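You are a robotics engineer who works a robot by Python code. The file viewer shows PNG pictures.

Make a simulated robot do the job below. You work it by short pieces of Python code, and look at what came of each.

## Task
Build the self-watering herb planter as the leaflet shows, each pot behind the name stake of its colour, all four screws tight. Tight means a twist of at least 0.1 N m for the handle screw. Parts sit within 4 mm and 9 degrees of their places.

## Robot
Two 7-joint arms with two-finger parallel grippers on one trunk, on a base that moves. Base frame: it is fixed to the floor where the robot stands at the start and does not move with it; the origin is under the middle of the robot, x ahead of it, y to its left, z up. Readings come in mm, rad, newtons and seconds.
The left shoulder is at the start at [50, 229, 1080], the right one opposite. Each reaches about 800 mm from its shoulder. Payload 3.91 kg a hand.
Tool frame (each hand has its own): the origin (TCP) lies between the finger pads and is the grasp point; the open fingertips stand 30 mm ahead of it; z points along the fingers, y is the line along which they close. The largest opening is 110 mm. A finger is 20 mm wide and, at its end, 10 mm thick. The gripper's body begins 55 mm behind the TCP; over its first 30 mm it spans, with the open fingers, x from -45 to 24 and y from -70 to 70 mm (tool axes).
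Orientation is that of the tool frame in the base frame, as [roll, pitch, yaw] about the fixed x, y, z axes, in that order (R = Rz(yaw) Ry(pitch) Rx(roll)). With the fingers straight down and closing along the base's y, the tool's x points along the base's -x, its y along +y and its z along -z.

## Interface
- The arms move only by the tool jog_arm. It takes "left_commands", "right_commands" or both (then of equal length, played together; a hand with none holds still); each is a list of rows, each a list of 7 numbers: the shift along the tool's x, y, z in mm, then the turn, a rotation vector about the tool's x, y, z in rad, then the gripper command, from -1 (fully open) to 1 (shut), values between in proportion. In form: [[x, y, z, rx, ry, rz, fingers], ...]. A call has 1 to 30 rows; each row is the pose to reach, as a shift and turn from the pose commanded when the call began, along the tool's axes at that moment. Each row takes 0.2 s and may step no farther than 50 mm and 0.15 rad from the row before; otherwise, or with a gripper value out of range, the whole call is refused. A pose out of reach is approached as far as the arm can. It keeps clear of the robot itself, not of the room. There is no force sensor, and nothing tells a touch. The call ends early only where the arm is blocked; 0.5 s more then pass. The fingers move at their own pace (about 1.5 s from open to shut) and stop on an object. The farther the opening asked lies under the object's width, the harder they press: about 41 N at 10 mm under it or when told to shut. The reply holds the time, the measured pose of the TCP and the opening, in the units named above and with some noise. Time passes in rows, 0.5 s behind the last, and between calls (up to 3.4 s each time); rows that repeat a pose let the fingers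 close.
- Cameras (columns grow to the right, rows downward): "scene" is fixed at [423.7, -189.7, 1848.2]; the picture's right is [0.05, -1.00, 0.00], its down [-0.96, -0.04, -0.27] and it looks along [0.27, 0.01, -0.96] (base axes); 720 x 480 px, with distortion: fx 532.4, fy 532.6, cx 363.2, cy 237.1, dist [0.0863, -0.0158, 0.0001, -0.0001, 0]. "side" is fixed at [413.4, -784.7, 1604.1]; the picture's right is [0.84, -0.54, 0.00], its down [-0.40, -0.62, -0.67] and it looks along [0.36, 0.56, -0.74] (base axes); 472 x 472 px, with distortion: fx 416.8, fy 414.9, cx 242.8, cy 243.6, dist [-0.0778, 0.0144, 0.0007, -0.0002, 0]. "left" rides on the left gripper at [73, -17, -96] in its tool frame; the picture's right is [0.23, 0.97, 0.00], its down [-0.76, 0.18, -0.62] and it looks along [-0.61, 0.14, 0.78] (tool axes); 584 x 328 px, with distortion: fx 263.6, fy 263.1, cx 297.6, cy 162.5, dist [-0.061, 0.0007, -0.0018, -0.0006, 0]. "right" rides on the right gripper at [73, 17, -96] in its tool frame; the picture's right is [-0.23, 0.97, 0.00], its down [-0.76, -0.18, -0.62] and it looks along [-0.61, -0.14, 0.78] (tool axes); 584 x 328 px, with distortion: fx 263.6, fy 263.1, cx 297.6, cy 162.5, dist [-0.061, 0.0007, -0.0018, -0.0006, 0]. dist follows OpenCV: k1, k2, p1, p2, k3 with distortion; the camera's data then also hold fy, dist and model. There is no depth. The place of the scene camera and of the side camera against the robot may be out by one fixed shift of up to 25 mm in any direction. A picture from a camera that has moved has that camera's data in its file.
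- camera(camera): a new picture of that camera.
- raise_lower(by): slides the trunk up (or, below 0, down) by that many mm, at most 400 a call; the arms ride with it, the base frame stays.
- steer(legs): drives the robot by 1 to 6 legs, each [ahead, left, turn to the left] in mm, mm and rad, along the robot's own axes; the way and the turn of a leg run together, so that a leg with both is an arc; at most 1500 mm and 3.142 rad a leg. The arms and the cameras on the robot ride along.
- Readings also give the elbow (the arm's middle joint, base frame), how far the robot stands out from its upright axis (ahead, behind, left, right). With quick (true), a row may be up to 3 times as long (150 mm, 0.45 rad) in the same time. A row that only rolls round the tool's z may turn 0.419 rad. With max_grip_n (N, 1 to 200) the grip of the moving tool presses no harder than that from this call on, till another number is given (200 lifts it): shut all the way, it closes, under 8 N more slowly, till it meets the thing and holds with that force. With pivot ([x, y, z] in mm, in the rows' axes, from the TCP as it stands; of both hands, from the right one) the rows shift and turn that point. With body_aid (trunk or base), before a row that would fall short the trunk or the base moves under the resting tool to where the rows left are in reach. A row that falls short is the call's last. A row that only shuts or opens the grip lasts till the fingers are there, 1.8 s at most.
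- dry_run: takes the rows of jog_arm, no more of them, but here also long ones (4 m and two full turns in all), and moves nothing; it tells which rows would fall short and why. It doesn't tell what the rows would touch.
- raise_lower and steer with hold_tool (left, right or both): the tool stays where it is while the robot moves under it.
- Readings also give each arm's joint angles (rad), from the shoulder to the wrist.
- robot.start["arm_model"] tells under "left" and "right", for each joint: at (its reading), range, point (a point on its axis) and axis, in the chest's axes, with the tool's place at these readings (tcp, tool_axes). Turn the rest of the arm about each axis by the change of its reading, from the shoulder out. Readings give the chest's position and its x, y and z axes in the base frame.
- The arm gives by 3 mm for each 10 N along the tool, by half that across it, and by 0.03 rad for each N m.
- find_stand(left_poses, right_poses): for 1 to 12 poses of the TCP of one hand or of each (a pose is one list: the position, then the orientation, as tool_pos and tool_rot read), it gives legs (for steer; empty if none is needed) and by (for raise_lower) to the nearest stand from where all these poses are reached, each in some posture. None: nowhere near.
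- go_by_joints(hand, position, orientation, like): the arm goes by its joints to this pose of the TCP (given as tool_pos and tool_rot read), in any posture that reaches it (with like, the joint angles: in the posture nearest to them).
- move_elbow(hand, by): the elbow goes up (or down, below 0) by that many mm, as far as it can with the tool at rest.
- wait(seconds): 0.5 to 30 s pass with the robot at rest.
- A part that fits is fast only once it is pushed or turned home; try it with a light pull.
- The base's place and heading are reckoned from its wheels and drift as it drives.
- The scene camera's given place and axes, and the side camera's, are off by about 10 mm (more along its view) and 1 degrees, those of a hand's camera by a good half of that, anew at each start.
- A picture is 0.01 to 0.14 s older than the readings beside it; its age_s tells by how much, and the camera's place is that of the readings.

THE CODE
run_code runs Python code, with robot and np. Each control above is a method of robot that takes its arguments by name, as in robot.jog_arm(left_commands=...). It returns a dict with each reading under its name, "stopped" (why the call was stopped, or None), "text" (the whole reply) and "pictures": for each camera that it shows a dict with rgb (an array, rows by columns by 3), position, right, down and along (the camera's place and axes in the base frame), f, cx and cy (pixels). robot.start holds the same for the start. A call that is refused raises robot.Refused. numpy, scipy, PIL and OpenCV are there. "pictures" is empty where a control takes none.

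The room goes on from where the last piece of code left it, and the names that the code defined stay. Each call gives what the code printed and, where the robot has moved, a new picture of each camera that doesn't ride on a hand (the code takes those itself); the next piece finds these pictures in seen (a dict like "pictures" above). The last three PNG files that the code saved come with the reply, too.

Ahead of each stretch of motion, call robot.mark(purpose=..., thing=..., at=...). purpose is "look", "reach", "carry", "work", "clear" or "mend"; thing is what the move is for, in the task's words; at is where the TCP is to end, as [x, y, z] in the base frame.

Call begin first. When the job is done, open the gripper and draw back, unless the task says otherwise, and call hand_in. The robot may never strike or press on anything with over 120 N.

Request:
begin()

```text
The code runs in /workdir/runs/start0.
clock: 0.0
left_tool_pos: [472.7, 89.8, 1084.7]
left_tool_rot: [-3.14, -0.001, -3.141]
left_opening: 110.0
left_joint angles: [1.772, 0.375, -1.222, 1.436, 1.714, -2.011, 1.126]
left_elbow: [337.5, 322.7, 1144.6]
right_tool_pos: [351.3, -326.0, 1067.3]
right_tool_rot: [3.141, 0.001, -3.141]
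right_opening: 109.9
right_joint angles: [-0.148, 2.162, 0.44, 1.998, -0.935, 1.539, -2.548]
right_elbow: [92.6, -479.6, 1256.3]
trunk travel left (down, up): [-300.0, 203.0]
robot x, y, heading: [2.3, -0.8, -0.001]
stands out: [518.0, 295.0, 396.0, 556.0]
chest position: [-0.5, 0.7, 1080.5]
chest axes: [[1.0, 0.0, 0.0], [0.0, 1.0, 0.0], [0.0, 0.0, 1.0]]
at 0 s; pictures: scene, side
```

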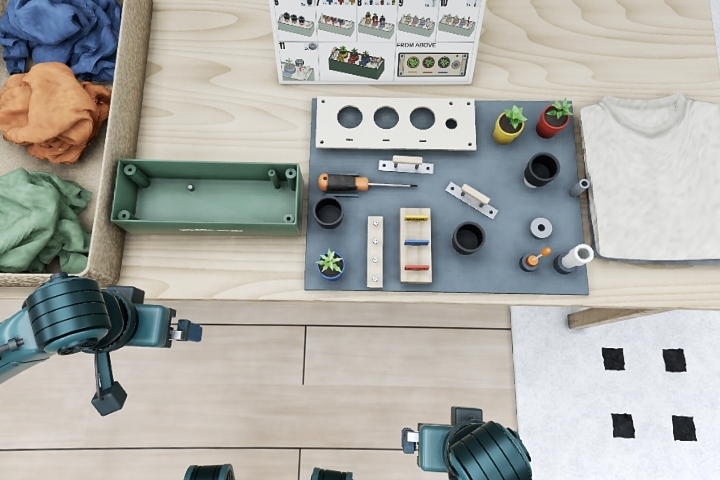

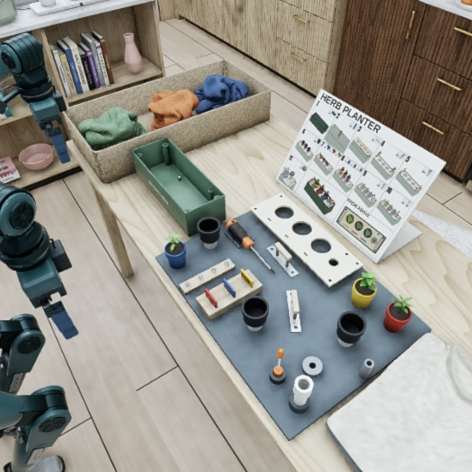

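```python
import numpy as np, cv2, json
from PIL import Image
print(robot.start.keys())
for k,v in robot.start.items():
    if k not in('pictures',): print(k, v)
P=robot.start['pictures']
for k,v in P.items():
    print(k,{a:b for a,b in v.items() if a!='rgb'})
def save(img,name,s=1,box=None):
    if box: img=img[box[1]:box[3],box[0]:box[2]]
    if s!=1: img=cv2.resize(img,None,fx=s,fy=s,interpolation=cv2.INTER_CUBIC)
    Image.fromarray(img).save(name)
save(P['scene']['rgb'],'a.png',4,(290,80,620,310))
save(P['side']['rgb'],'b.png',6,(265,80,455,275))
save(P['scene']['rgb'],'c.png',6,(260,0,500,100))
```

```text
dict_keys(['stopped', 'text', 'clock', 'left_tool_pos', 'left_tool_rot', 'left_opening', 'left_joint angles', 'left_elbow', 'right_tool_pos', 'right_tool_rot', 'right_opening', 'right_joint angles', 'right_elbow', 'trunk travel left (down, up)', 'robot x, y, heading', 'stands out', 'chest position', 'chest axes', 'pictures', 'arm_model'])
stopped None
text clock: 0.0
left_tool_pos: [472.7, 89.8, 1084.7]
left_tool_rot: [-3.14, -0.001, -3.141]
left_opening: 110.0
left_joint angles: [1.772, 0.375, -1.222, 1.436, 1.714, -2.011, 1.126]
left_elbow: [337.5, 322.7, 1144.6]
right_tool_pos: [351.3, -326.0, 1067.3]
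right_tool_rot: [3.141, 0.001, -3.141]
right_opening: 109.9
right_joint angles: [-0.148, 2.162, 0.44, 1.998, -0.935, 1.539, -2.548]
right_elbow: [92.6, -479.6, 1256.3]
trunk travel left (down, up): [-300.0, 203.0]
robot x, y, heading: [2.3, -0.8, -0.001]
stands out: [518.0, 295.0, 396.0, 556.0]
chest position: [-0.5, 0.7, 1080.5]
chest axes: [[1.0, 0.0, 0.0], [0.0, 1.0, 0.0], [0.0, 0.0, 1.0]]
clock 0.0
left_tool_pos [472.7, 89.8, 1084.7]
left_tool_rot [-3.14, -0.001, -3.141]
left_opening 110.0
left_joint angles [1.772, 0.375, -1.222, 1.436, 1.714, -2.011, 1.126]
left_elbow [337.5, 322.7, 1144.6]
right_tool_pos [351.3, -326.0, 1067.3]
right_tool_rot [3.141, 0.001, -3.141]
right_opening 109.9
right_joint angles [-0.148, 2.162, 0.44, 1.998, -0.935, 1.539, -2.548]
right_elbow [92.6, -479.6, 1256.3]
trunk travel left (down, up) [-300.0, 203.0]
robot x, y, heading [2.3, -0.8, -0.001]
stands out [518.0, 295.0, 396.0, 556.0]
chest position [-0.5, 0.7, 1080.5]
chest axes [[1.0, 0.0, 0.0], [0.0, 1.0, 0.0], [0.0, 0.0, 1.0]]
arm_model {'left': {'at': [1.77099, 0.37559, -1.22138, 1.43641, 1.71426, -2.00992, 1.12644], 'range': [[-1.15192, 2.96706], [-0.40143, 2.56563], [-2.56563, 2.56563], [0.03491, 2.51327], [-2.86234, 2.86234], [-2.00713, 2.00713], [-3.00197, 3.00197]], 'point': [[50.0, 164.6, 0.0], [50.0, 229.0, 0.0], [134.8, 263.1, 17.2], [338.0, 325.2, 65.4], [392.8, 256.4, 108.8], [472.2, 89.7, 195.5], [472.2, 89.7, 140.5]], 'axis': [[0.0, -1.0, 0.0], [-0.1989, 0.0, 0.98], [-0.9117, -0.3668, -0.185], [0.3099, -0.3184, -0.8959], [-0.3894, 0.8171, -0.4251], [-0.9028, -0.4301, 0.0002], [0.0002, 0.0, 1.0]], 'slides': [False, False, False, False, False, False, False], 'tcp': [472.1, 89.7, 5.5], 'tool_axes': [[-1.0, -0.0001, 0.0002], [-0.0001, 1.0, 0.0], [-0.0002, 0.0, -1.0]]}, 'right':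 {'at': [-0.14765, 2.16281, 0.43982, 1.9977, -0.93619, 1.53868, -2.54748], 'range': [[-1.15192, 2.96706], [-0.40143, 2.56563], [-2.56563, 2.56563], [0.03491, 2.51327], [-2.86234, 2.86234], [-2.00713, 2.00713], [-3.00197, 3.00197]], 'point': [[50.0, -164.6, 0.0], [50.0, -229.0, 0.0], [57.6, -306.2, 51.3], [94.4, -481.5, 175.5], [183.2, -440.9, 184.3], [352.1, -326.7, 177.8], [352.1, -326.6, 122.8]], 'axis': [[0.0, -1.0, 0.0], [-0.9891, 0.0, 0.1472], [0.0821, -0.8298, 0.552], [-0.3107, 0.505, 0.8053], [0.828, 0.5599, -0.0316], [-0.5601, 0.8284, 0.0006], [0.0, 0.0008, -1.0]], 'slides': [False, False, False, False, False, False, False], 'tcp': [352.1, -326.5, -12.2], 'tool_axes': [[-1.0, -0.0004, 0.0], [-0.0004, 1.0, 0.0008], [0.0, 0.0008, -1.0]]}}
scene {'position': array([ 423.7, -189.7, 1848.2]), 'right': array([ 0.0462, -0.9989,  0.    ]), 'down': array([-0.9618, -0.0445, -0.2703]), 'along': array([ 0.27  ,  0.0125, -0.9628]), 'f': 532.4, 'cx': 363.2, 'cy': 237.1, 'fy': 532.6, 'dist': array([ 0.0863, -0.0158,  0.0001, -0.0001,  0.    ]), 'model': 'radial', 'age_s': 0.028}
right {'position': array([ 279.3, -310.2, 1164.4]), 'right': array([ 0.2267,  0.9739, -0.0011]), 'down': array([ 0.7607, -0.1762,  0.6248]), 'along': array([ 0.6083, -0.1425, -0.7807]), 'f': 263.6, 'cx': 297.6, 'cy': 162.5, 'fy': 263.1, 'dist': array([-0.061 ,  0.0007, -0.0018, -0.0006,  0.    ]), 'model': 'radial', 'age_s': 0.039}
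left {'position': array([ 400.2,   72.6, 1181.7]), 'right': array([-2.274e-01,  9.738e-01, -1.000e-04]), 'down': array([0.7607, 0.1777, 0.6242]), 'along': array([ 0.6079,  0.1418, -0.7812]), 'f': 263.6, 'cx': 297.6, 'cy': 162.5, 'fy': 263.1, 'dist': array([-0.061 ,  0.0007, -0.0018, -0.0006,  0.    ]), 'model': 'radial', 'age_s': 0.033}
side {'position': array([ 413.4, -784.7, 1604.1]), 'right': array([ 0.8403, -0.5422,  0.    ]), 'down': array([-0.4031, -0.6248, -0.6687]), 'along': array([ 0.3626,  0.5619, -0.7435]), 'f': 416.8, 'cx': 242.8, 'cy': 243.6, 'fy': 414.9, 'dist': array([-0.0778,  0.0144,  0.0007, -0.0002,  0.    ]), 'model': 'radial', 'age_s': 0.028}
at 0 s; pictures: a.png, b.png, c.png
```

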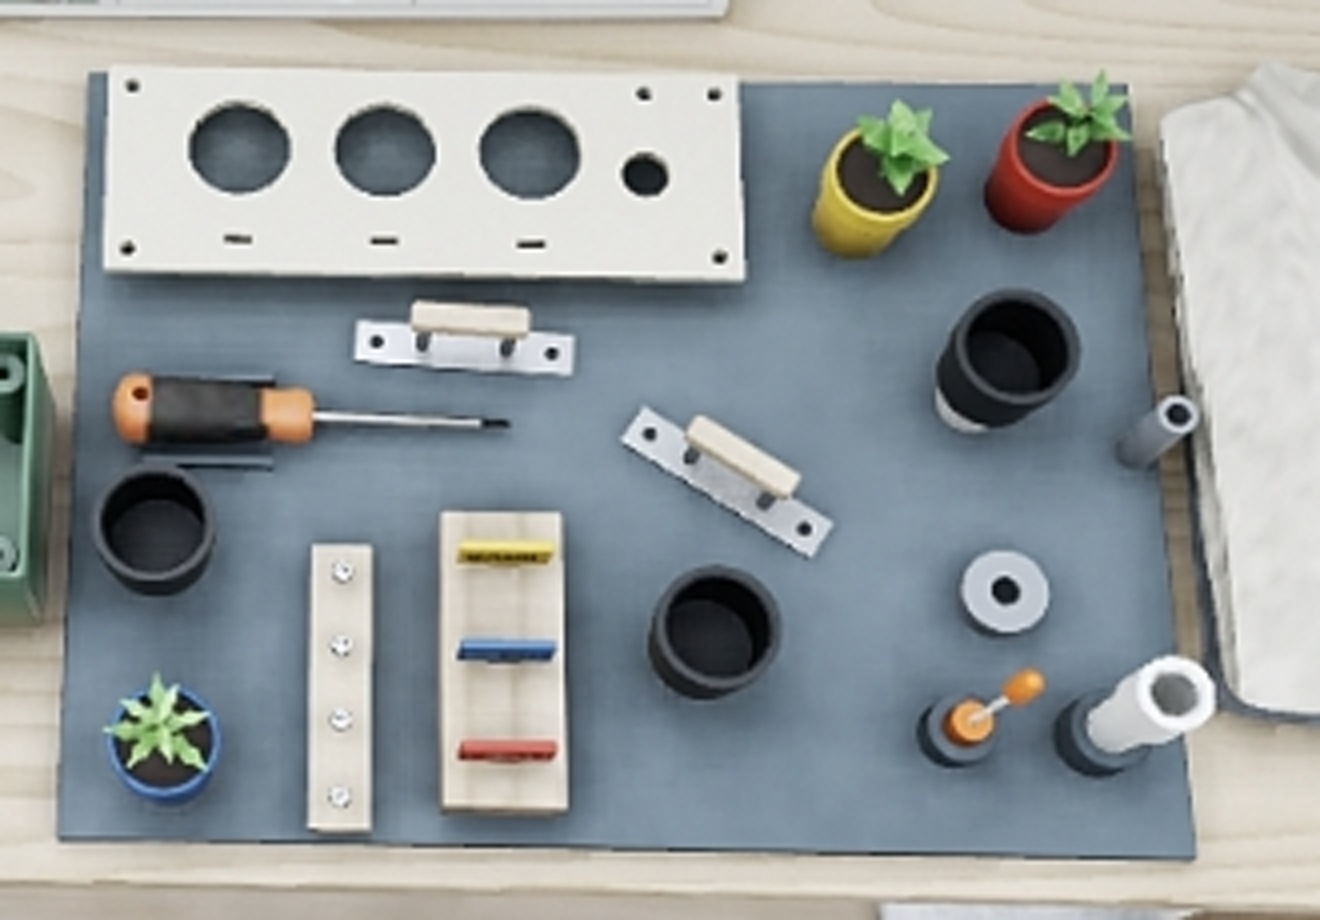

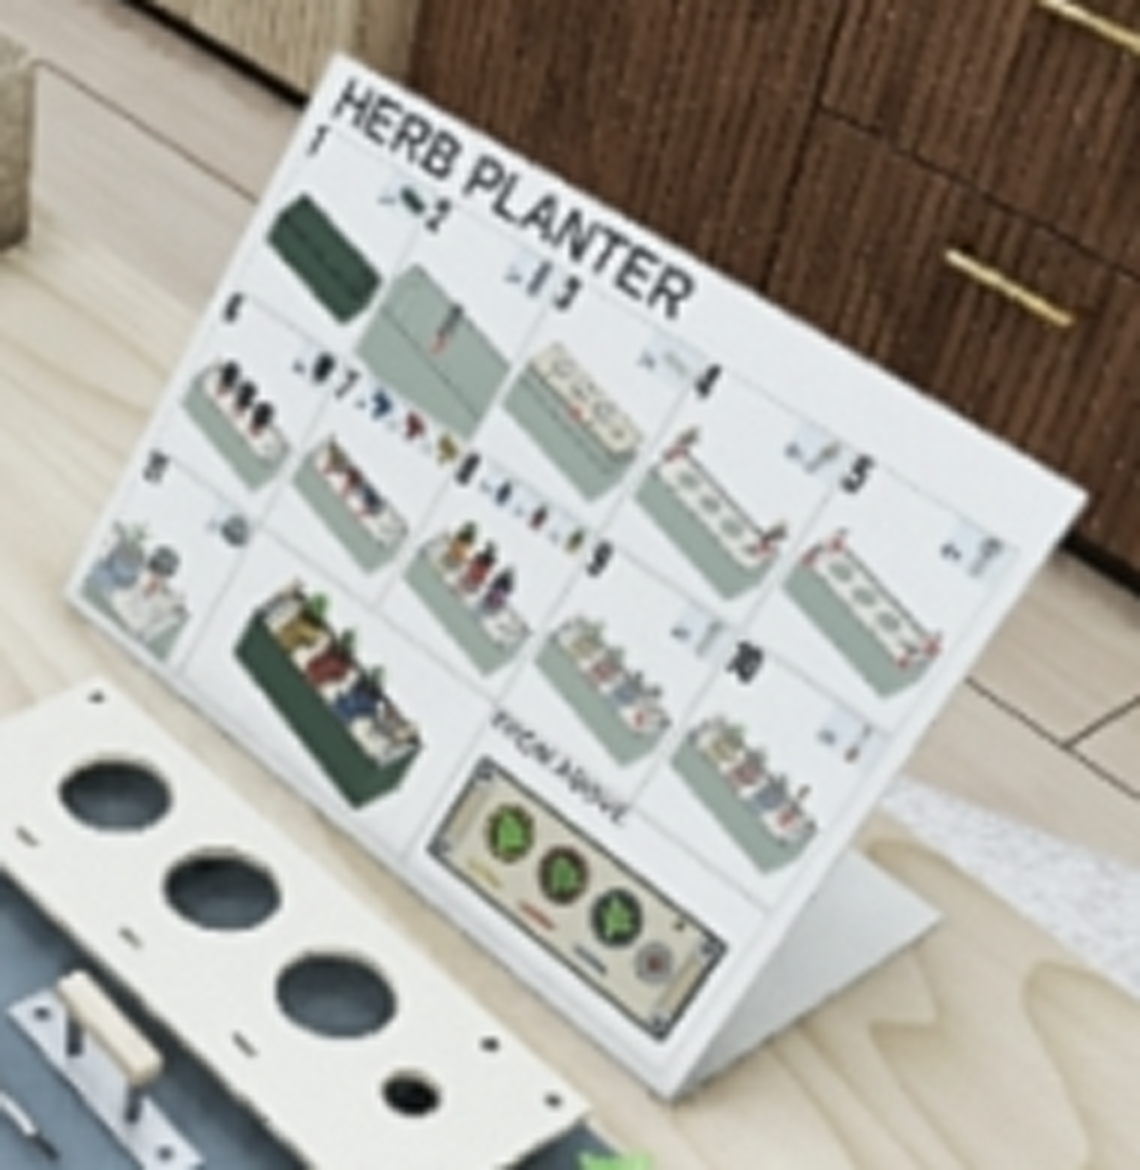

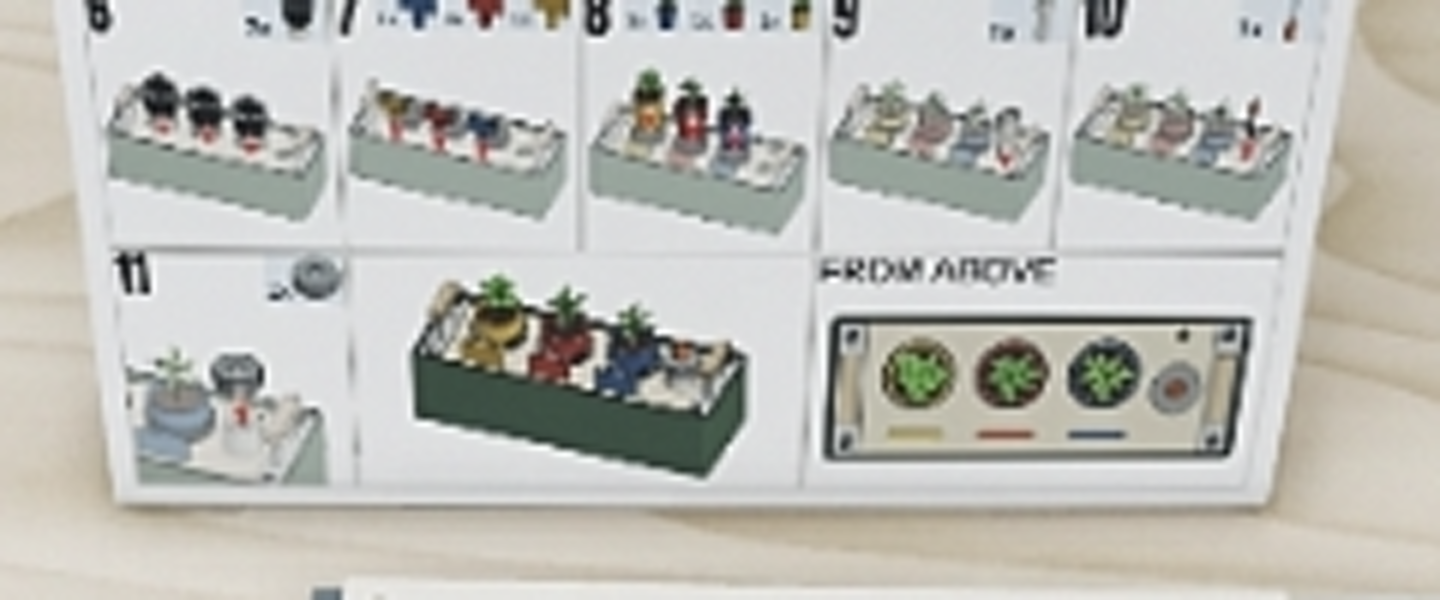

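```python
save(P['left']['rgb'],'a.png',2.5)
save(P['right']['rgb'],'b.png',2.5)
save(P['scene']['rgb'],'c.png',6,(100,140,330,250))
```

```text
at 0 s; pictures: a.png, b.png, c.png
```

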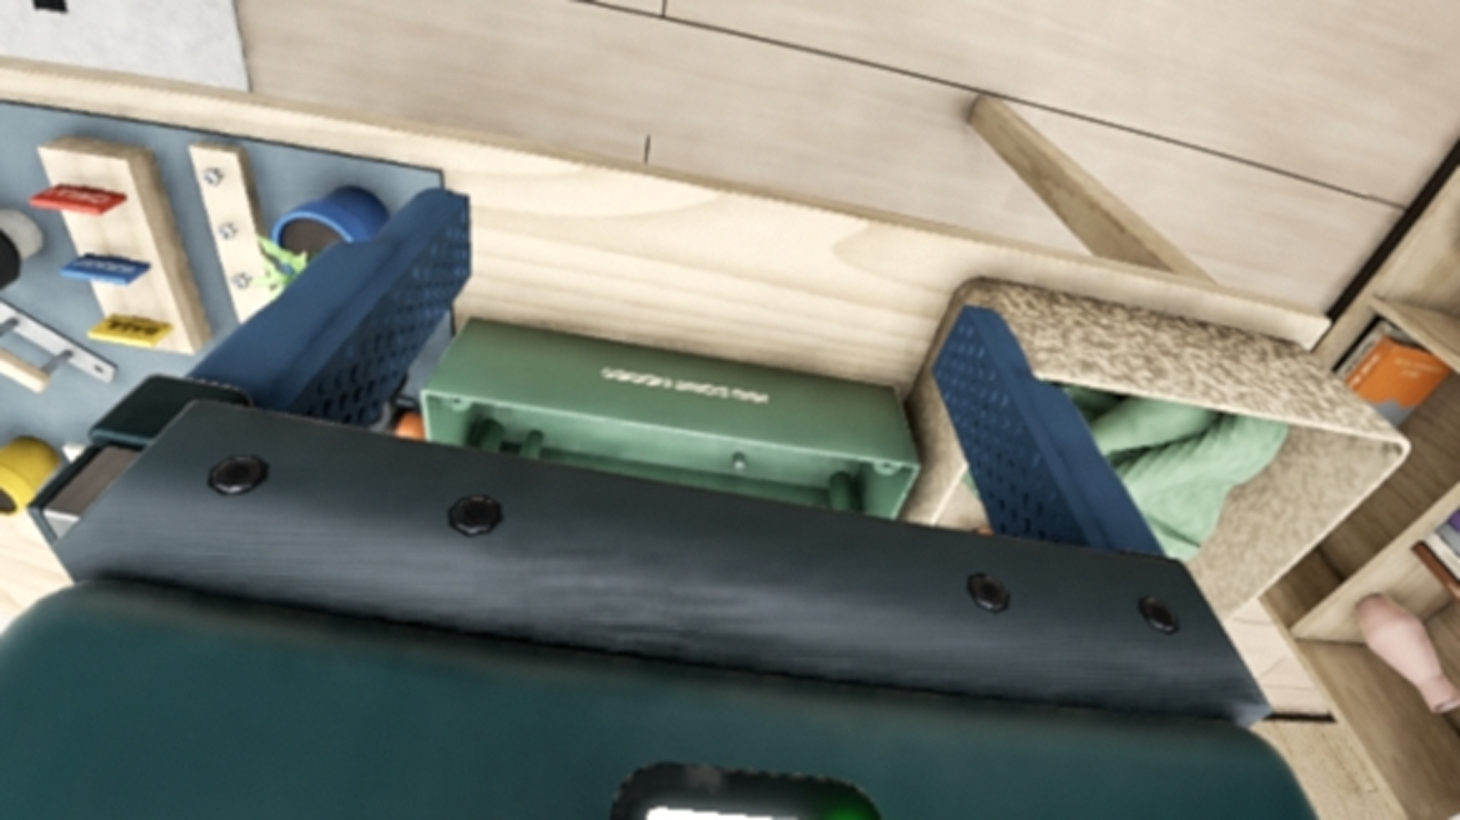

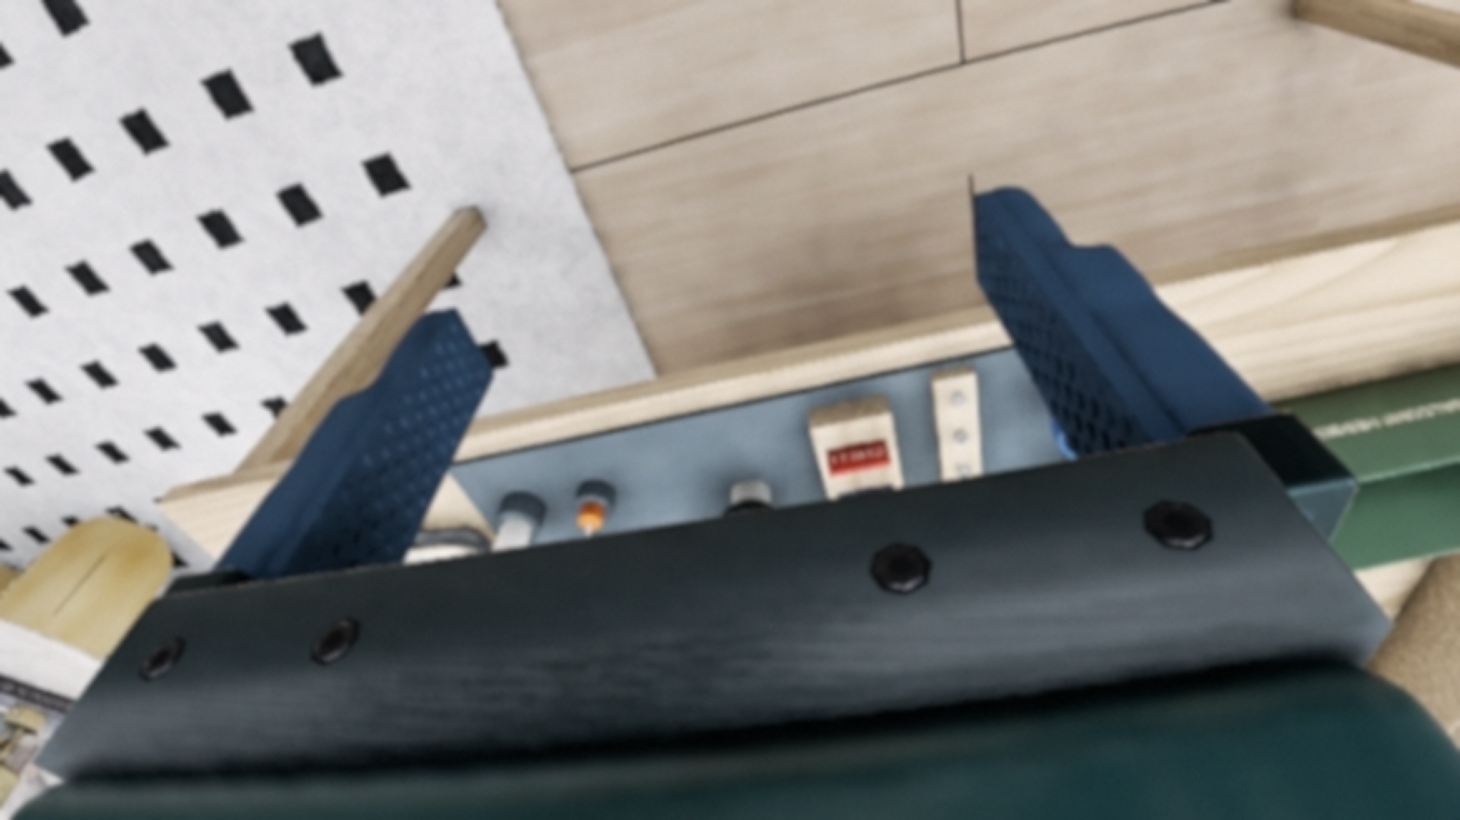

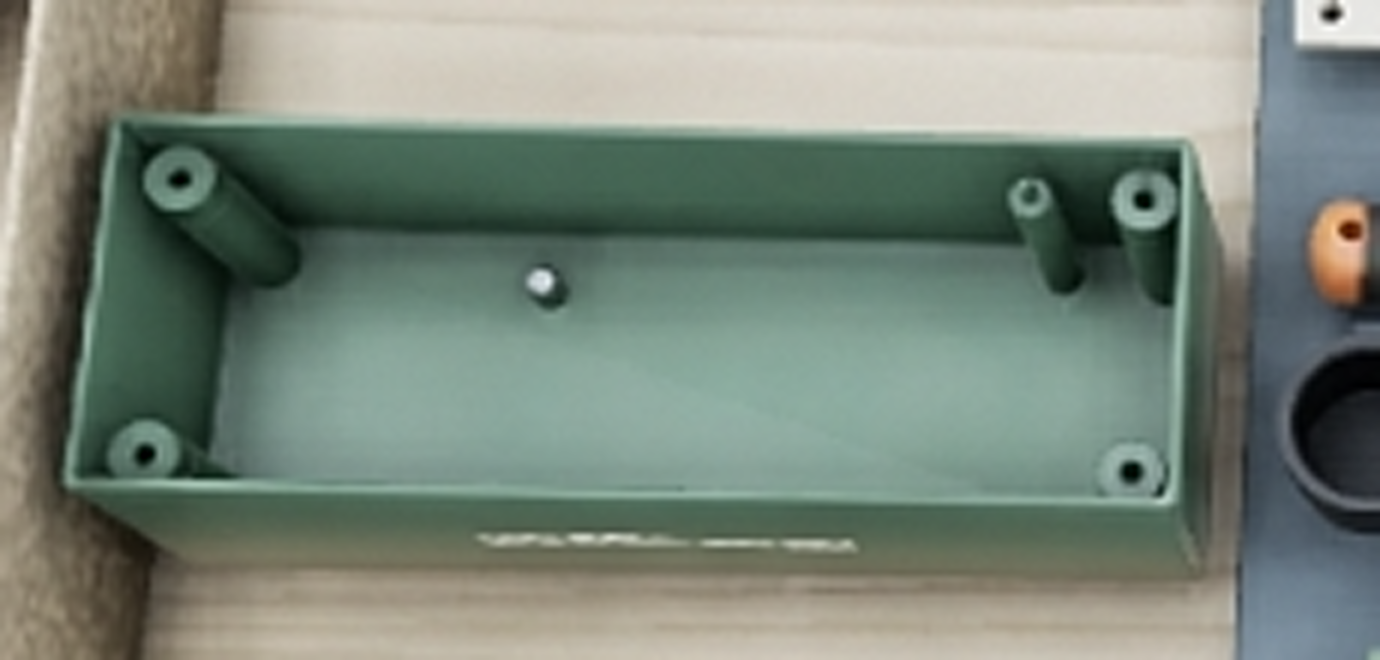

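```python
from scipy.spatial.transform import Rotation as Rot
from scipy.optimize import least_squares
import time, pickle
def avgpic(cam,n=6):
    ims=[];p=None
    for i in range(n):
        r=robot.camera(camera=cam); p=r['pictures'][cam]; ims.append(p['rgb'].astype(np.float32))
    q=dict(p); q['rgb']=np.clip(np.mean(ims,0)+.5,0,255).astype(np.uint8); q['fl']=np.mean(ims,0); q['r']={k:v for k,v in r.items() if k not in('pictures','text')}
    return q
t=time.time()
S0=avgpic('scene',8); D0=avgpic('side',8)
print(time.time()-t, S0['r']['clock'], D0['r']['clock'])
def Kd(p):
    return np.array([[p['f'],0,p['cx']],[0,p['fy'],p['cy']],[0,0,1]]),np.array(p['dist'],float)
def Rc(p):
    R=np.array([p['right'],p['down'],p['along']],float).T
    U,_,V=np.linalg.svd(R); return U@V
def proj(p,X):
    X=np.atleast_2d(np.array(X,float)); Y=(X-p['position'])@Rc(p)
    x=Y[:,0]/Y[:,2]; y=Y[:,1]/Y[:,2]; k1,k2,p1,p2,k3=p['dist']; r2=x*x+y*y
    g=1+k1*r2+k2*r2**2+k3*r2**3
    xd=x*g+2*p1*x*y+p2*(r2+2*x*x); yd=y*g+p1*(r2+2*y*y)+2*p2*x*y
    return np.c_[p['f']*xd+p['cx'],p['fy']*yd+p['cy']]
def ray(p,uv):
    K,d=Kd(p); uv=np.array(uv,float).reshape(-1,1,2)
    n=cv2.undistortPointsIter(uv,K,d,None,None,(3,50,1e-9)).reshape(-1,2)
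    v=np.c_[n,np.ones(len(n))]@Rc(p).T
    return v/np.linalg.norm(v,axis=1)[:,None]
def onz(p,uv,z):
    v=ray(p,uv); o=np.array(p['position']); s=(z-o[2])/v[:,2]
    return o+v*s[:,None]
def tri(obs):
    A=np.zeros((3,3));b=np.zeros(3)
    for p,uv in obs:
        v=ray(p,uv)[0]; M=np.eye(3)-np.outer(v,v); A+=M; b+=M@p['position']
    X=np.linalg.solve(A,b)
    return X,[np.round(proj(p,X)[0]-uv,1) for p,uv in obs]
def zoom(p,box,s,name=None,grid=10,pts=None):
    img=p['rgb'] if isinstance(p,dict) else p
    x0,y0,x1,y1=box
    c=cv2.resize(img[y0:y1,x0:x1],None,fx=s,fy=s,interpolation=cv2.INTER_CUBIC).copy()
    if grid:
        for x in range((x0//grid+1)*grid,x1,grid):
            X=int((x-x0+.5)*s); cv2.line(c,(X,0),(X,8),(255,0,0),1); cv2.putText(c,str(x),(X-12,20),0,.38,(255,0,0),1)
        for y in range((y0//grid+1)*grid,y1,grid):
            Y=int((y-y0+.5)*s); cv2.line(c,(0,Y),(8,Y),(255,0,0),1); cv2.putText(c,str(y),(10,Y+4),0,.38,(255,0,0),1)
    if pts is not None:
        for u,v in pts:
            cv2.circle(c,(int(round((u-x0+.5)*s-.5)),int(round((v-y0+.5)*s-.5))),1,(255,0,255),-1)
    if name: Image.fromarray(c).save(name)
    return c
src=np.float32([[265+335/6,80+53/6],[265+1088/6,80+497/6],[265+672/6,80+1100/6],[265+65/6,80+595/6]])-.5
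H=cv2.getPerspectiveTransform(src,np.float32([[0,0],[1500,0],[1500,1060],[0,1060]]))
w=cv2.warpPerspective(D0['rgb'],H,(1500,1060),flags=cv2.INTER_LANCZOS4)
Image.fromarray(w).save('a.png')
zoom(D0,(120,120,300,350),6,'b.png')
zoom(D0,(220,190,440,445),5,'c.png')
```

```text
Traceback (most recent call last):
  File "code3", line 13, in <module>
    print(time.time()-t, S0['r']['clock'], D0['r']['clock'])
                         ~~~~~~~^^^^^^^^^
KeyError: 'clock'
at 0 s; pictures: none, as the robot has not moved
```

```python
print(S0['r'])
def Kd(p):
    return np.array([[p['f'],0,p['cx']],[0,p['fy'],p['cy']],[0,0,1]]),np.array(p['dist'],float)
def Rc(p):
    R=np.array([p['right'],p['down'],p['along']],float).T
    U,_,V=np.linalg.svd(R); return U@V
def proj(p,X):
    X=np.atleast_2d(np.array(X,float)); Y=(X-p['position'])@Rc(p)
    x=Y[:,0]/Y[:,2]; y=Y[:,1]/Y[:,2]; k1,k2,p1,p2,k3=p['dist']; r2=x*x+y*y
    g=1+k1*r2+k2*r2**2+k3*r2**3
    xd=x*g+2*p1*x*y+p2*(r2+2*x*x); yd=y*g+p1*(r2+2*y*y)+2*p2*x*y
    return np.c_[p['f']*xd+p['cx'],p['fy']*yd+p['cy']]
def ray(p,uv):
    uv=np.array(uv,float).reshape(-1,2); k1,k2,p1,p2,k3=p['dist']
    xd=(uv[:,0]-p['cx'])/p['f']; yd=(uv[:,1]-p['cy'])/p['fy']; x=xd.copy(); y=yd.copy()
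    for i in range(30):
        r2=x*x+y*y; g=1+k1*r2+k2*r2**2+k3*r2**3
        x,y=(xd-2*p1*x*y-p2*(r2+2*x*x))/g,(yd-p1*(r2+2*y*y)-2*p2*x*y)/g
    v=np.c_[x,y,np.ones(len(x))]@Rc(p).T
    return v/np.linalg.norm(v,axis=1)[:,None]
def onz(p,uv,z):
    v=ray(p,uv); o=np.array(p['position']); s=(z-o[2])/v[:,2]
    return o+v*s[:,None]
def tri(obs):
    A=np.zeros((3,3));b=np.zeros(3)
    for p,uv in obs:
        v=ray(p,uv)[0]; M=np.eye(3)-np.outer(v,v); A+=M; b+=M@p['position']
    X=np.linalg.solve(A,b)
    return X,[np.round(proj(p,X)[0]-uv,1) for p,uv in obs]
def zoom(p,box,s,name=None,grid=10,pts=None):
    img=p['rgb'] if isinstance(p,dict) else p
    x0,y0,x1,y1=box
    c=cv2.resize(img[y0:y1,x0:x1],None,fx=s,fy=s,interpolation=cv2.INTER_CUBIC).copy()
    if grid:
        for x in range((x0//grid+1)*grid,x1,grid):
            X=int((x-x0+.5)*s); cv2.line(c,(X,0),(X,8),(255,0,0),1); cv2.putText(c,str(x),(X-12,20),0,.38,(255,0,0),1)
        for y in range((y0//grid+1)*grid,y1,grid):
            Y=int((y-y0+.5)*s); cv2.line(c,(0,Y),(8,Y),(255,0,0),1); cv2.putText(c,str(y),(10,Y+4),0,.38,(255,0,0),1)
    if pts is not None:
        for u,v in pts:
            cv2.circle(c,(int(round((u-x0+.5)*s-.5)),int(round((v-y0+.5)*s-.5))),1,(255,0,255),-1)
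    if name: Image.fromarray(c).save(name)
    return c
src=np.float32([[265+335/6,80+53/6],[265+1088/6,80+497/6],[265+672/6,80+1100/6],[265+65/6,80+595/6]])-.5
H=cv2.getPerspectiveTransform(src,np.float32([[0,0],[1500,0],[1500,1060],[0,1060]]))
w=cv2.warpPerspective(D0['rgb'],H,(1500,1060),flags=cv2.INTER_LANCZOS4)
Image.fromarray(w).save('a.png')
zoom(D0,(120,120,300,350),6,'b.png')
zoom(D0,(220,190,440,445),5,'c.png')
```

```text
{'stopped': None, 'taken': ''}
at 0 s; pictures: a.png, b.png, c.png
```

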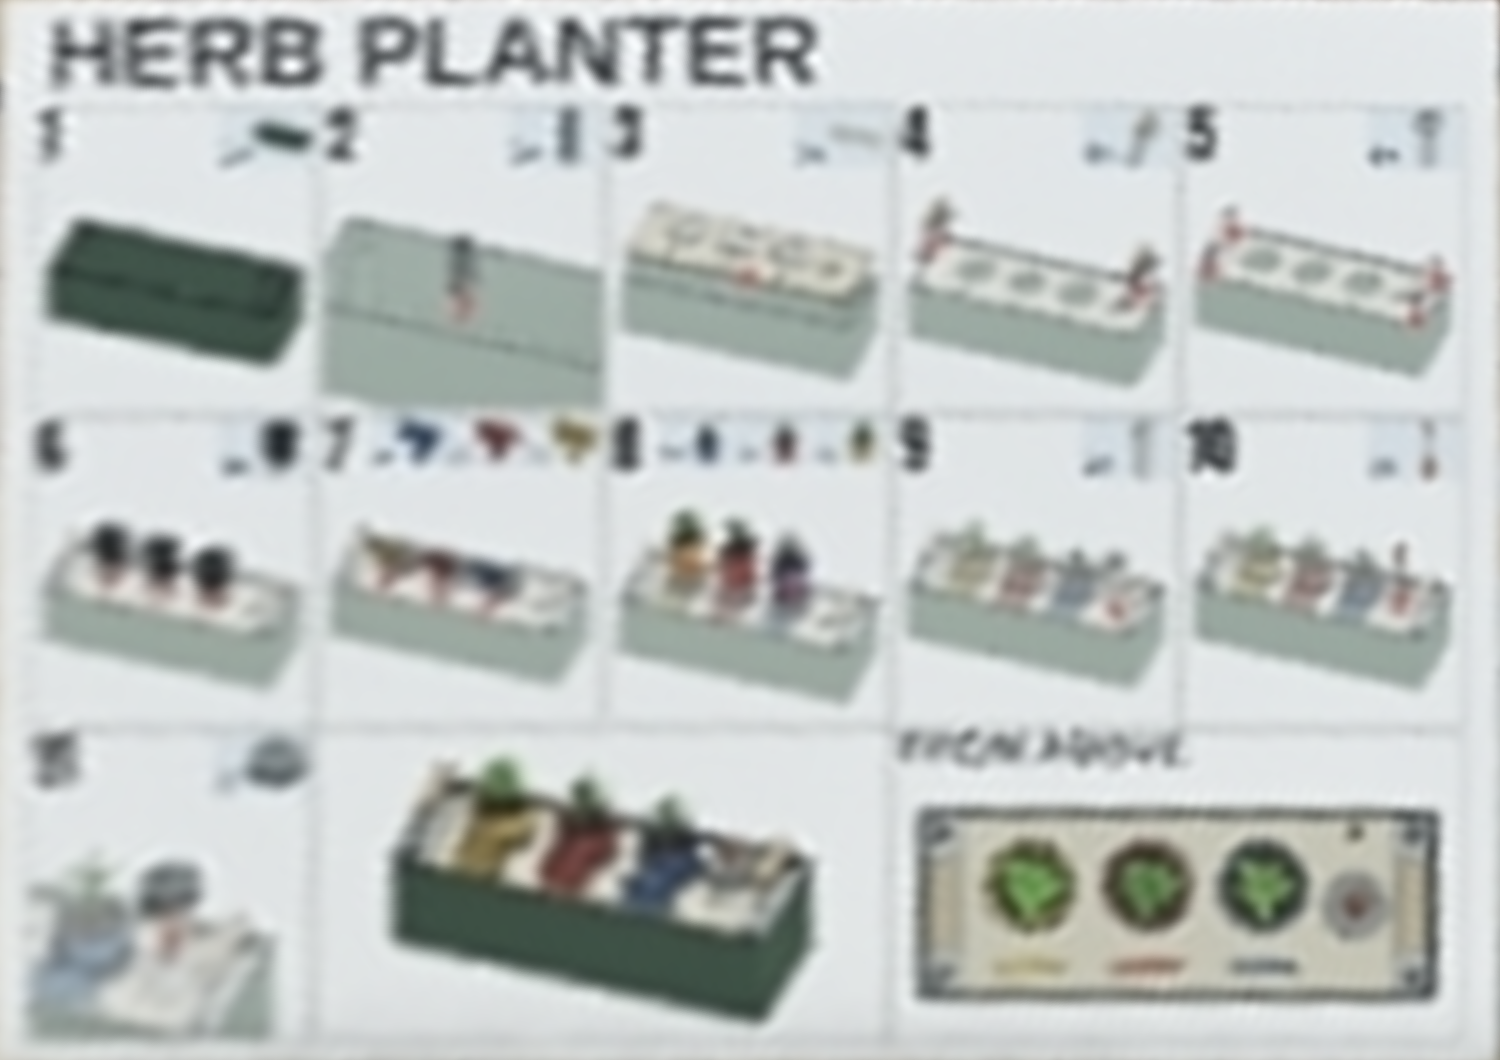

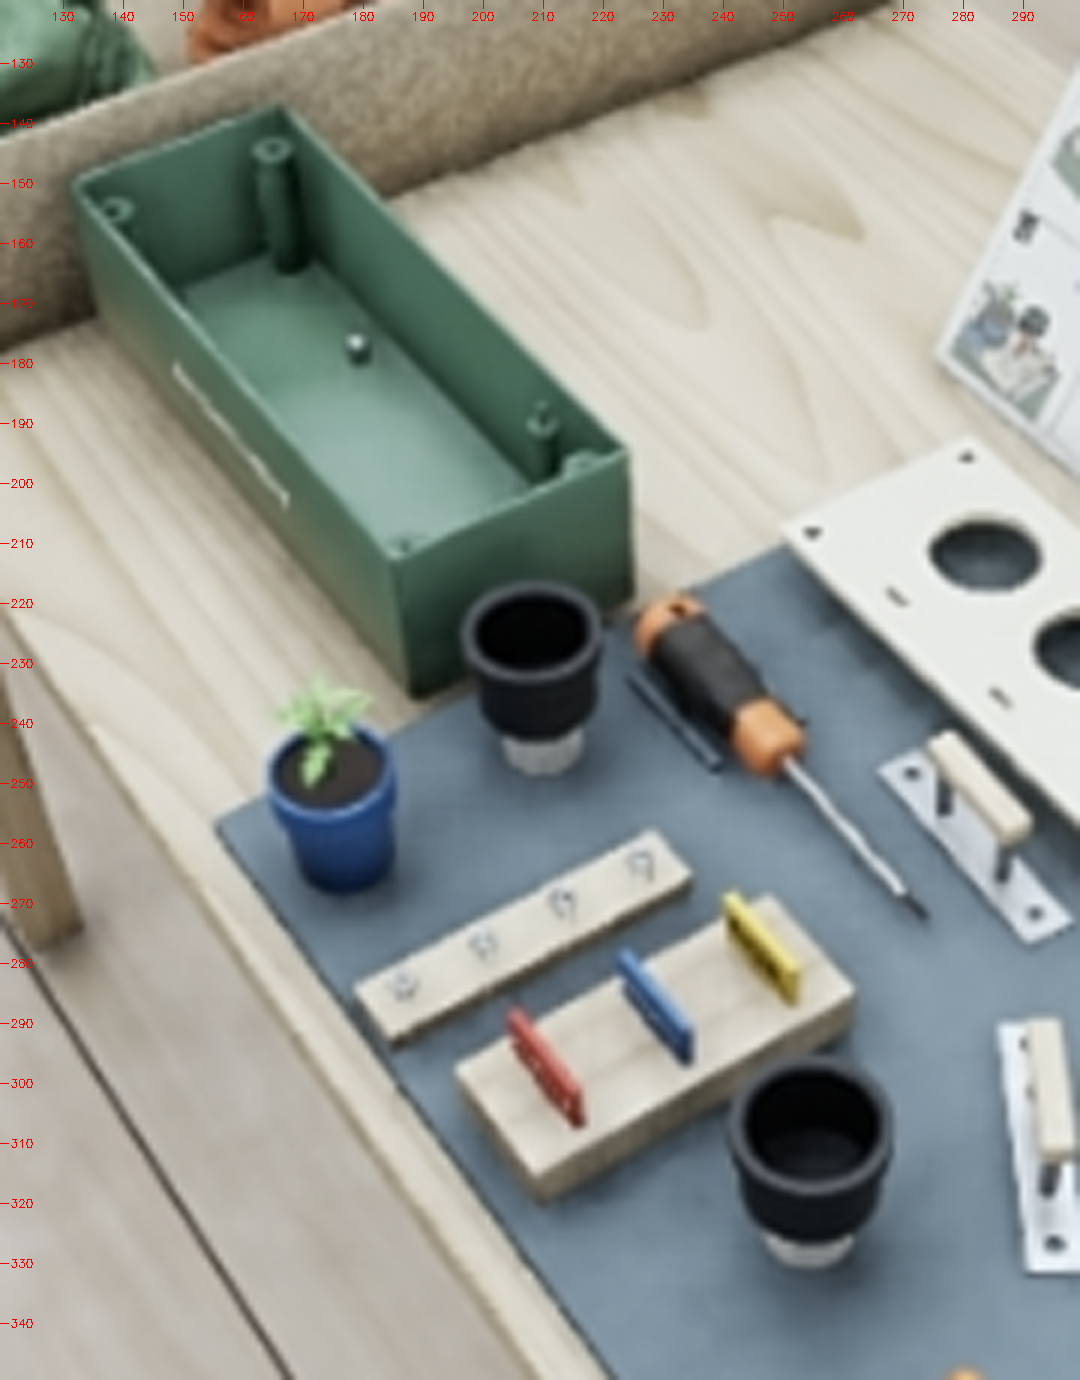

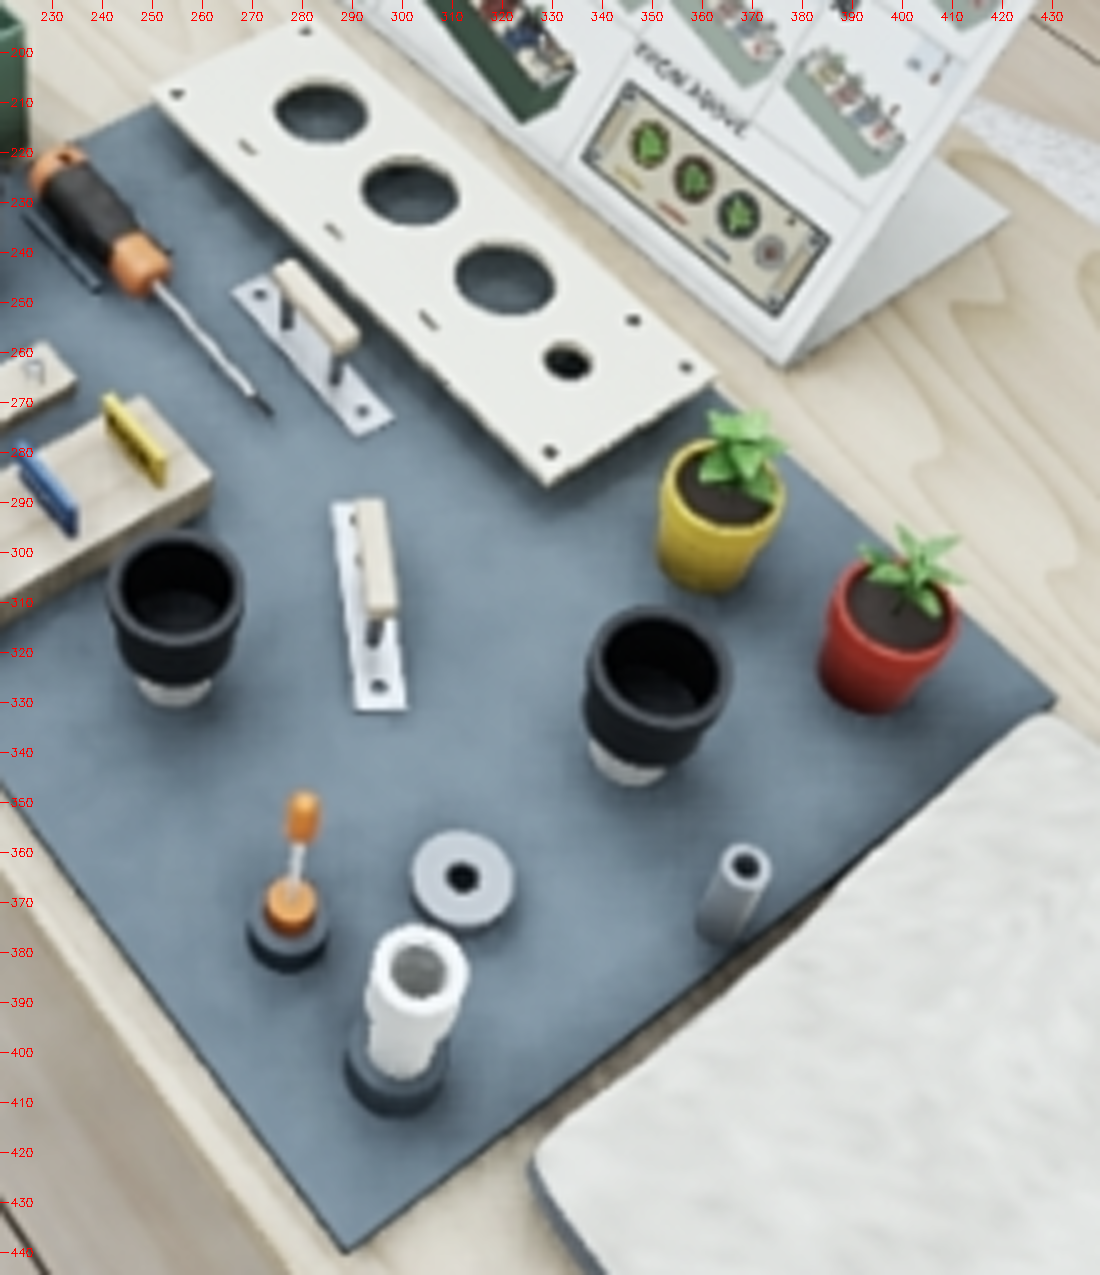

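```python
L0=avgpic('left',6); R0=avgpic('right',6)
zoom(S0,(300,90,460,200),9,'a.png')
zoom(S0,(300,190,460,300),9,'b.png')
zoom(S0,(440,90,610,300),6,'c.png')
print(np.std(robot.camera(camera='left')['pictures']['left']['rgb']-L0['fl']))
for i in range(4): print(robot.camera(camera='left')['pictures']['left']['position'])
```

```text
0.88336635
[ 400.2   72.6 1181.7]
[ 400.2   72.6 1181.7]
[ 400.2   72.6 1181.7]
[ 400.2   72.6 1181.7]
at 0 s; pictures: a.png, b.png, c.png
```

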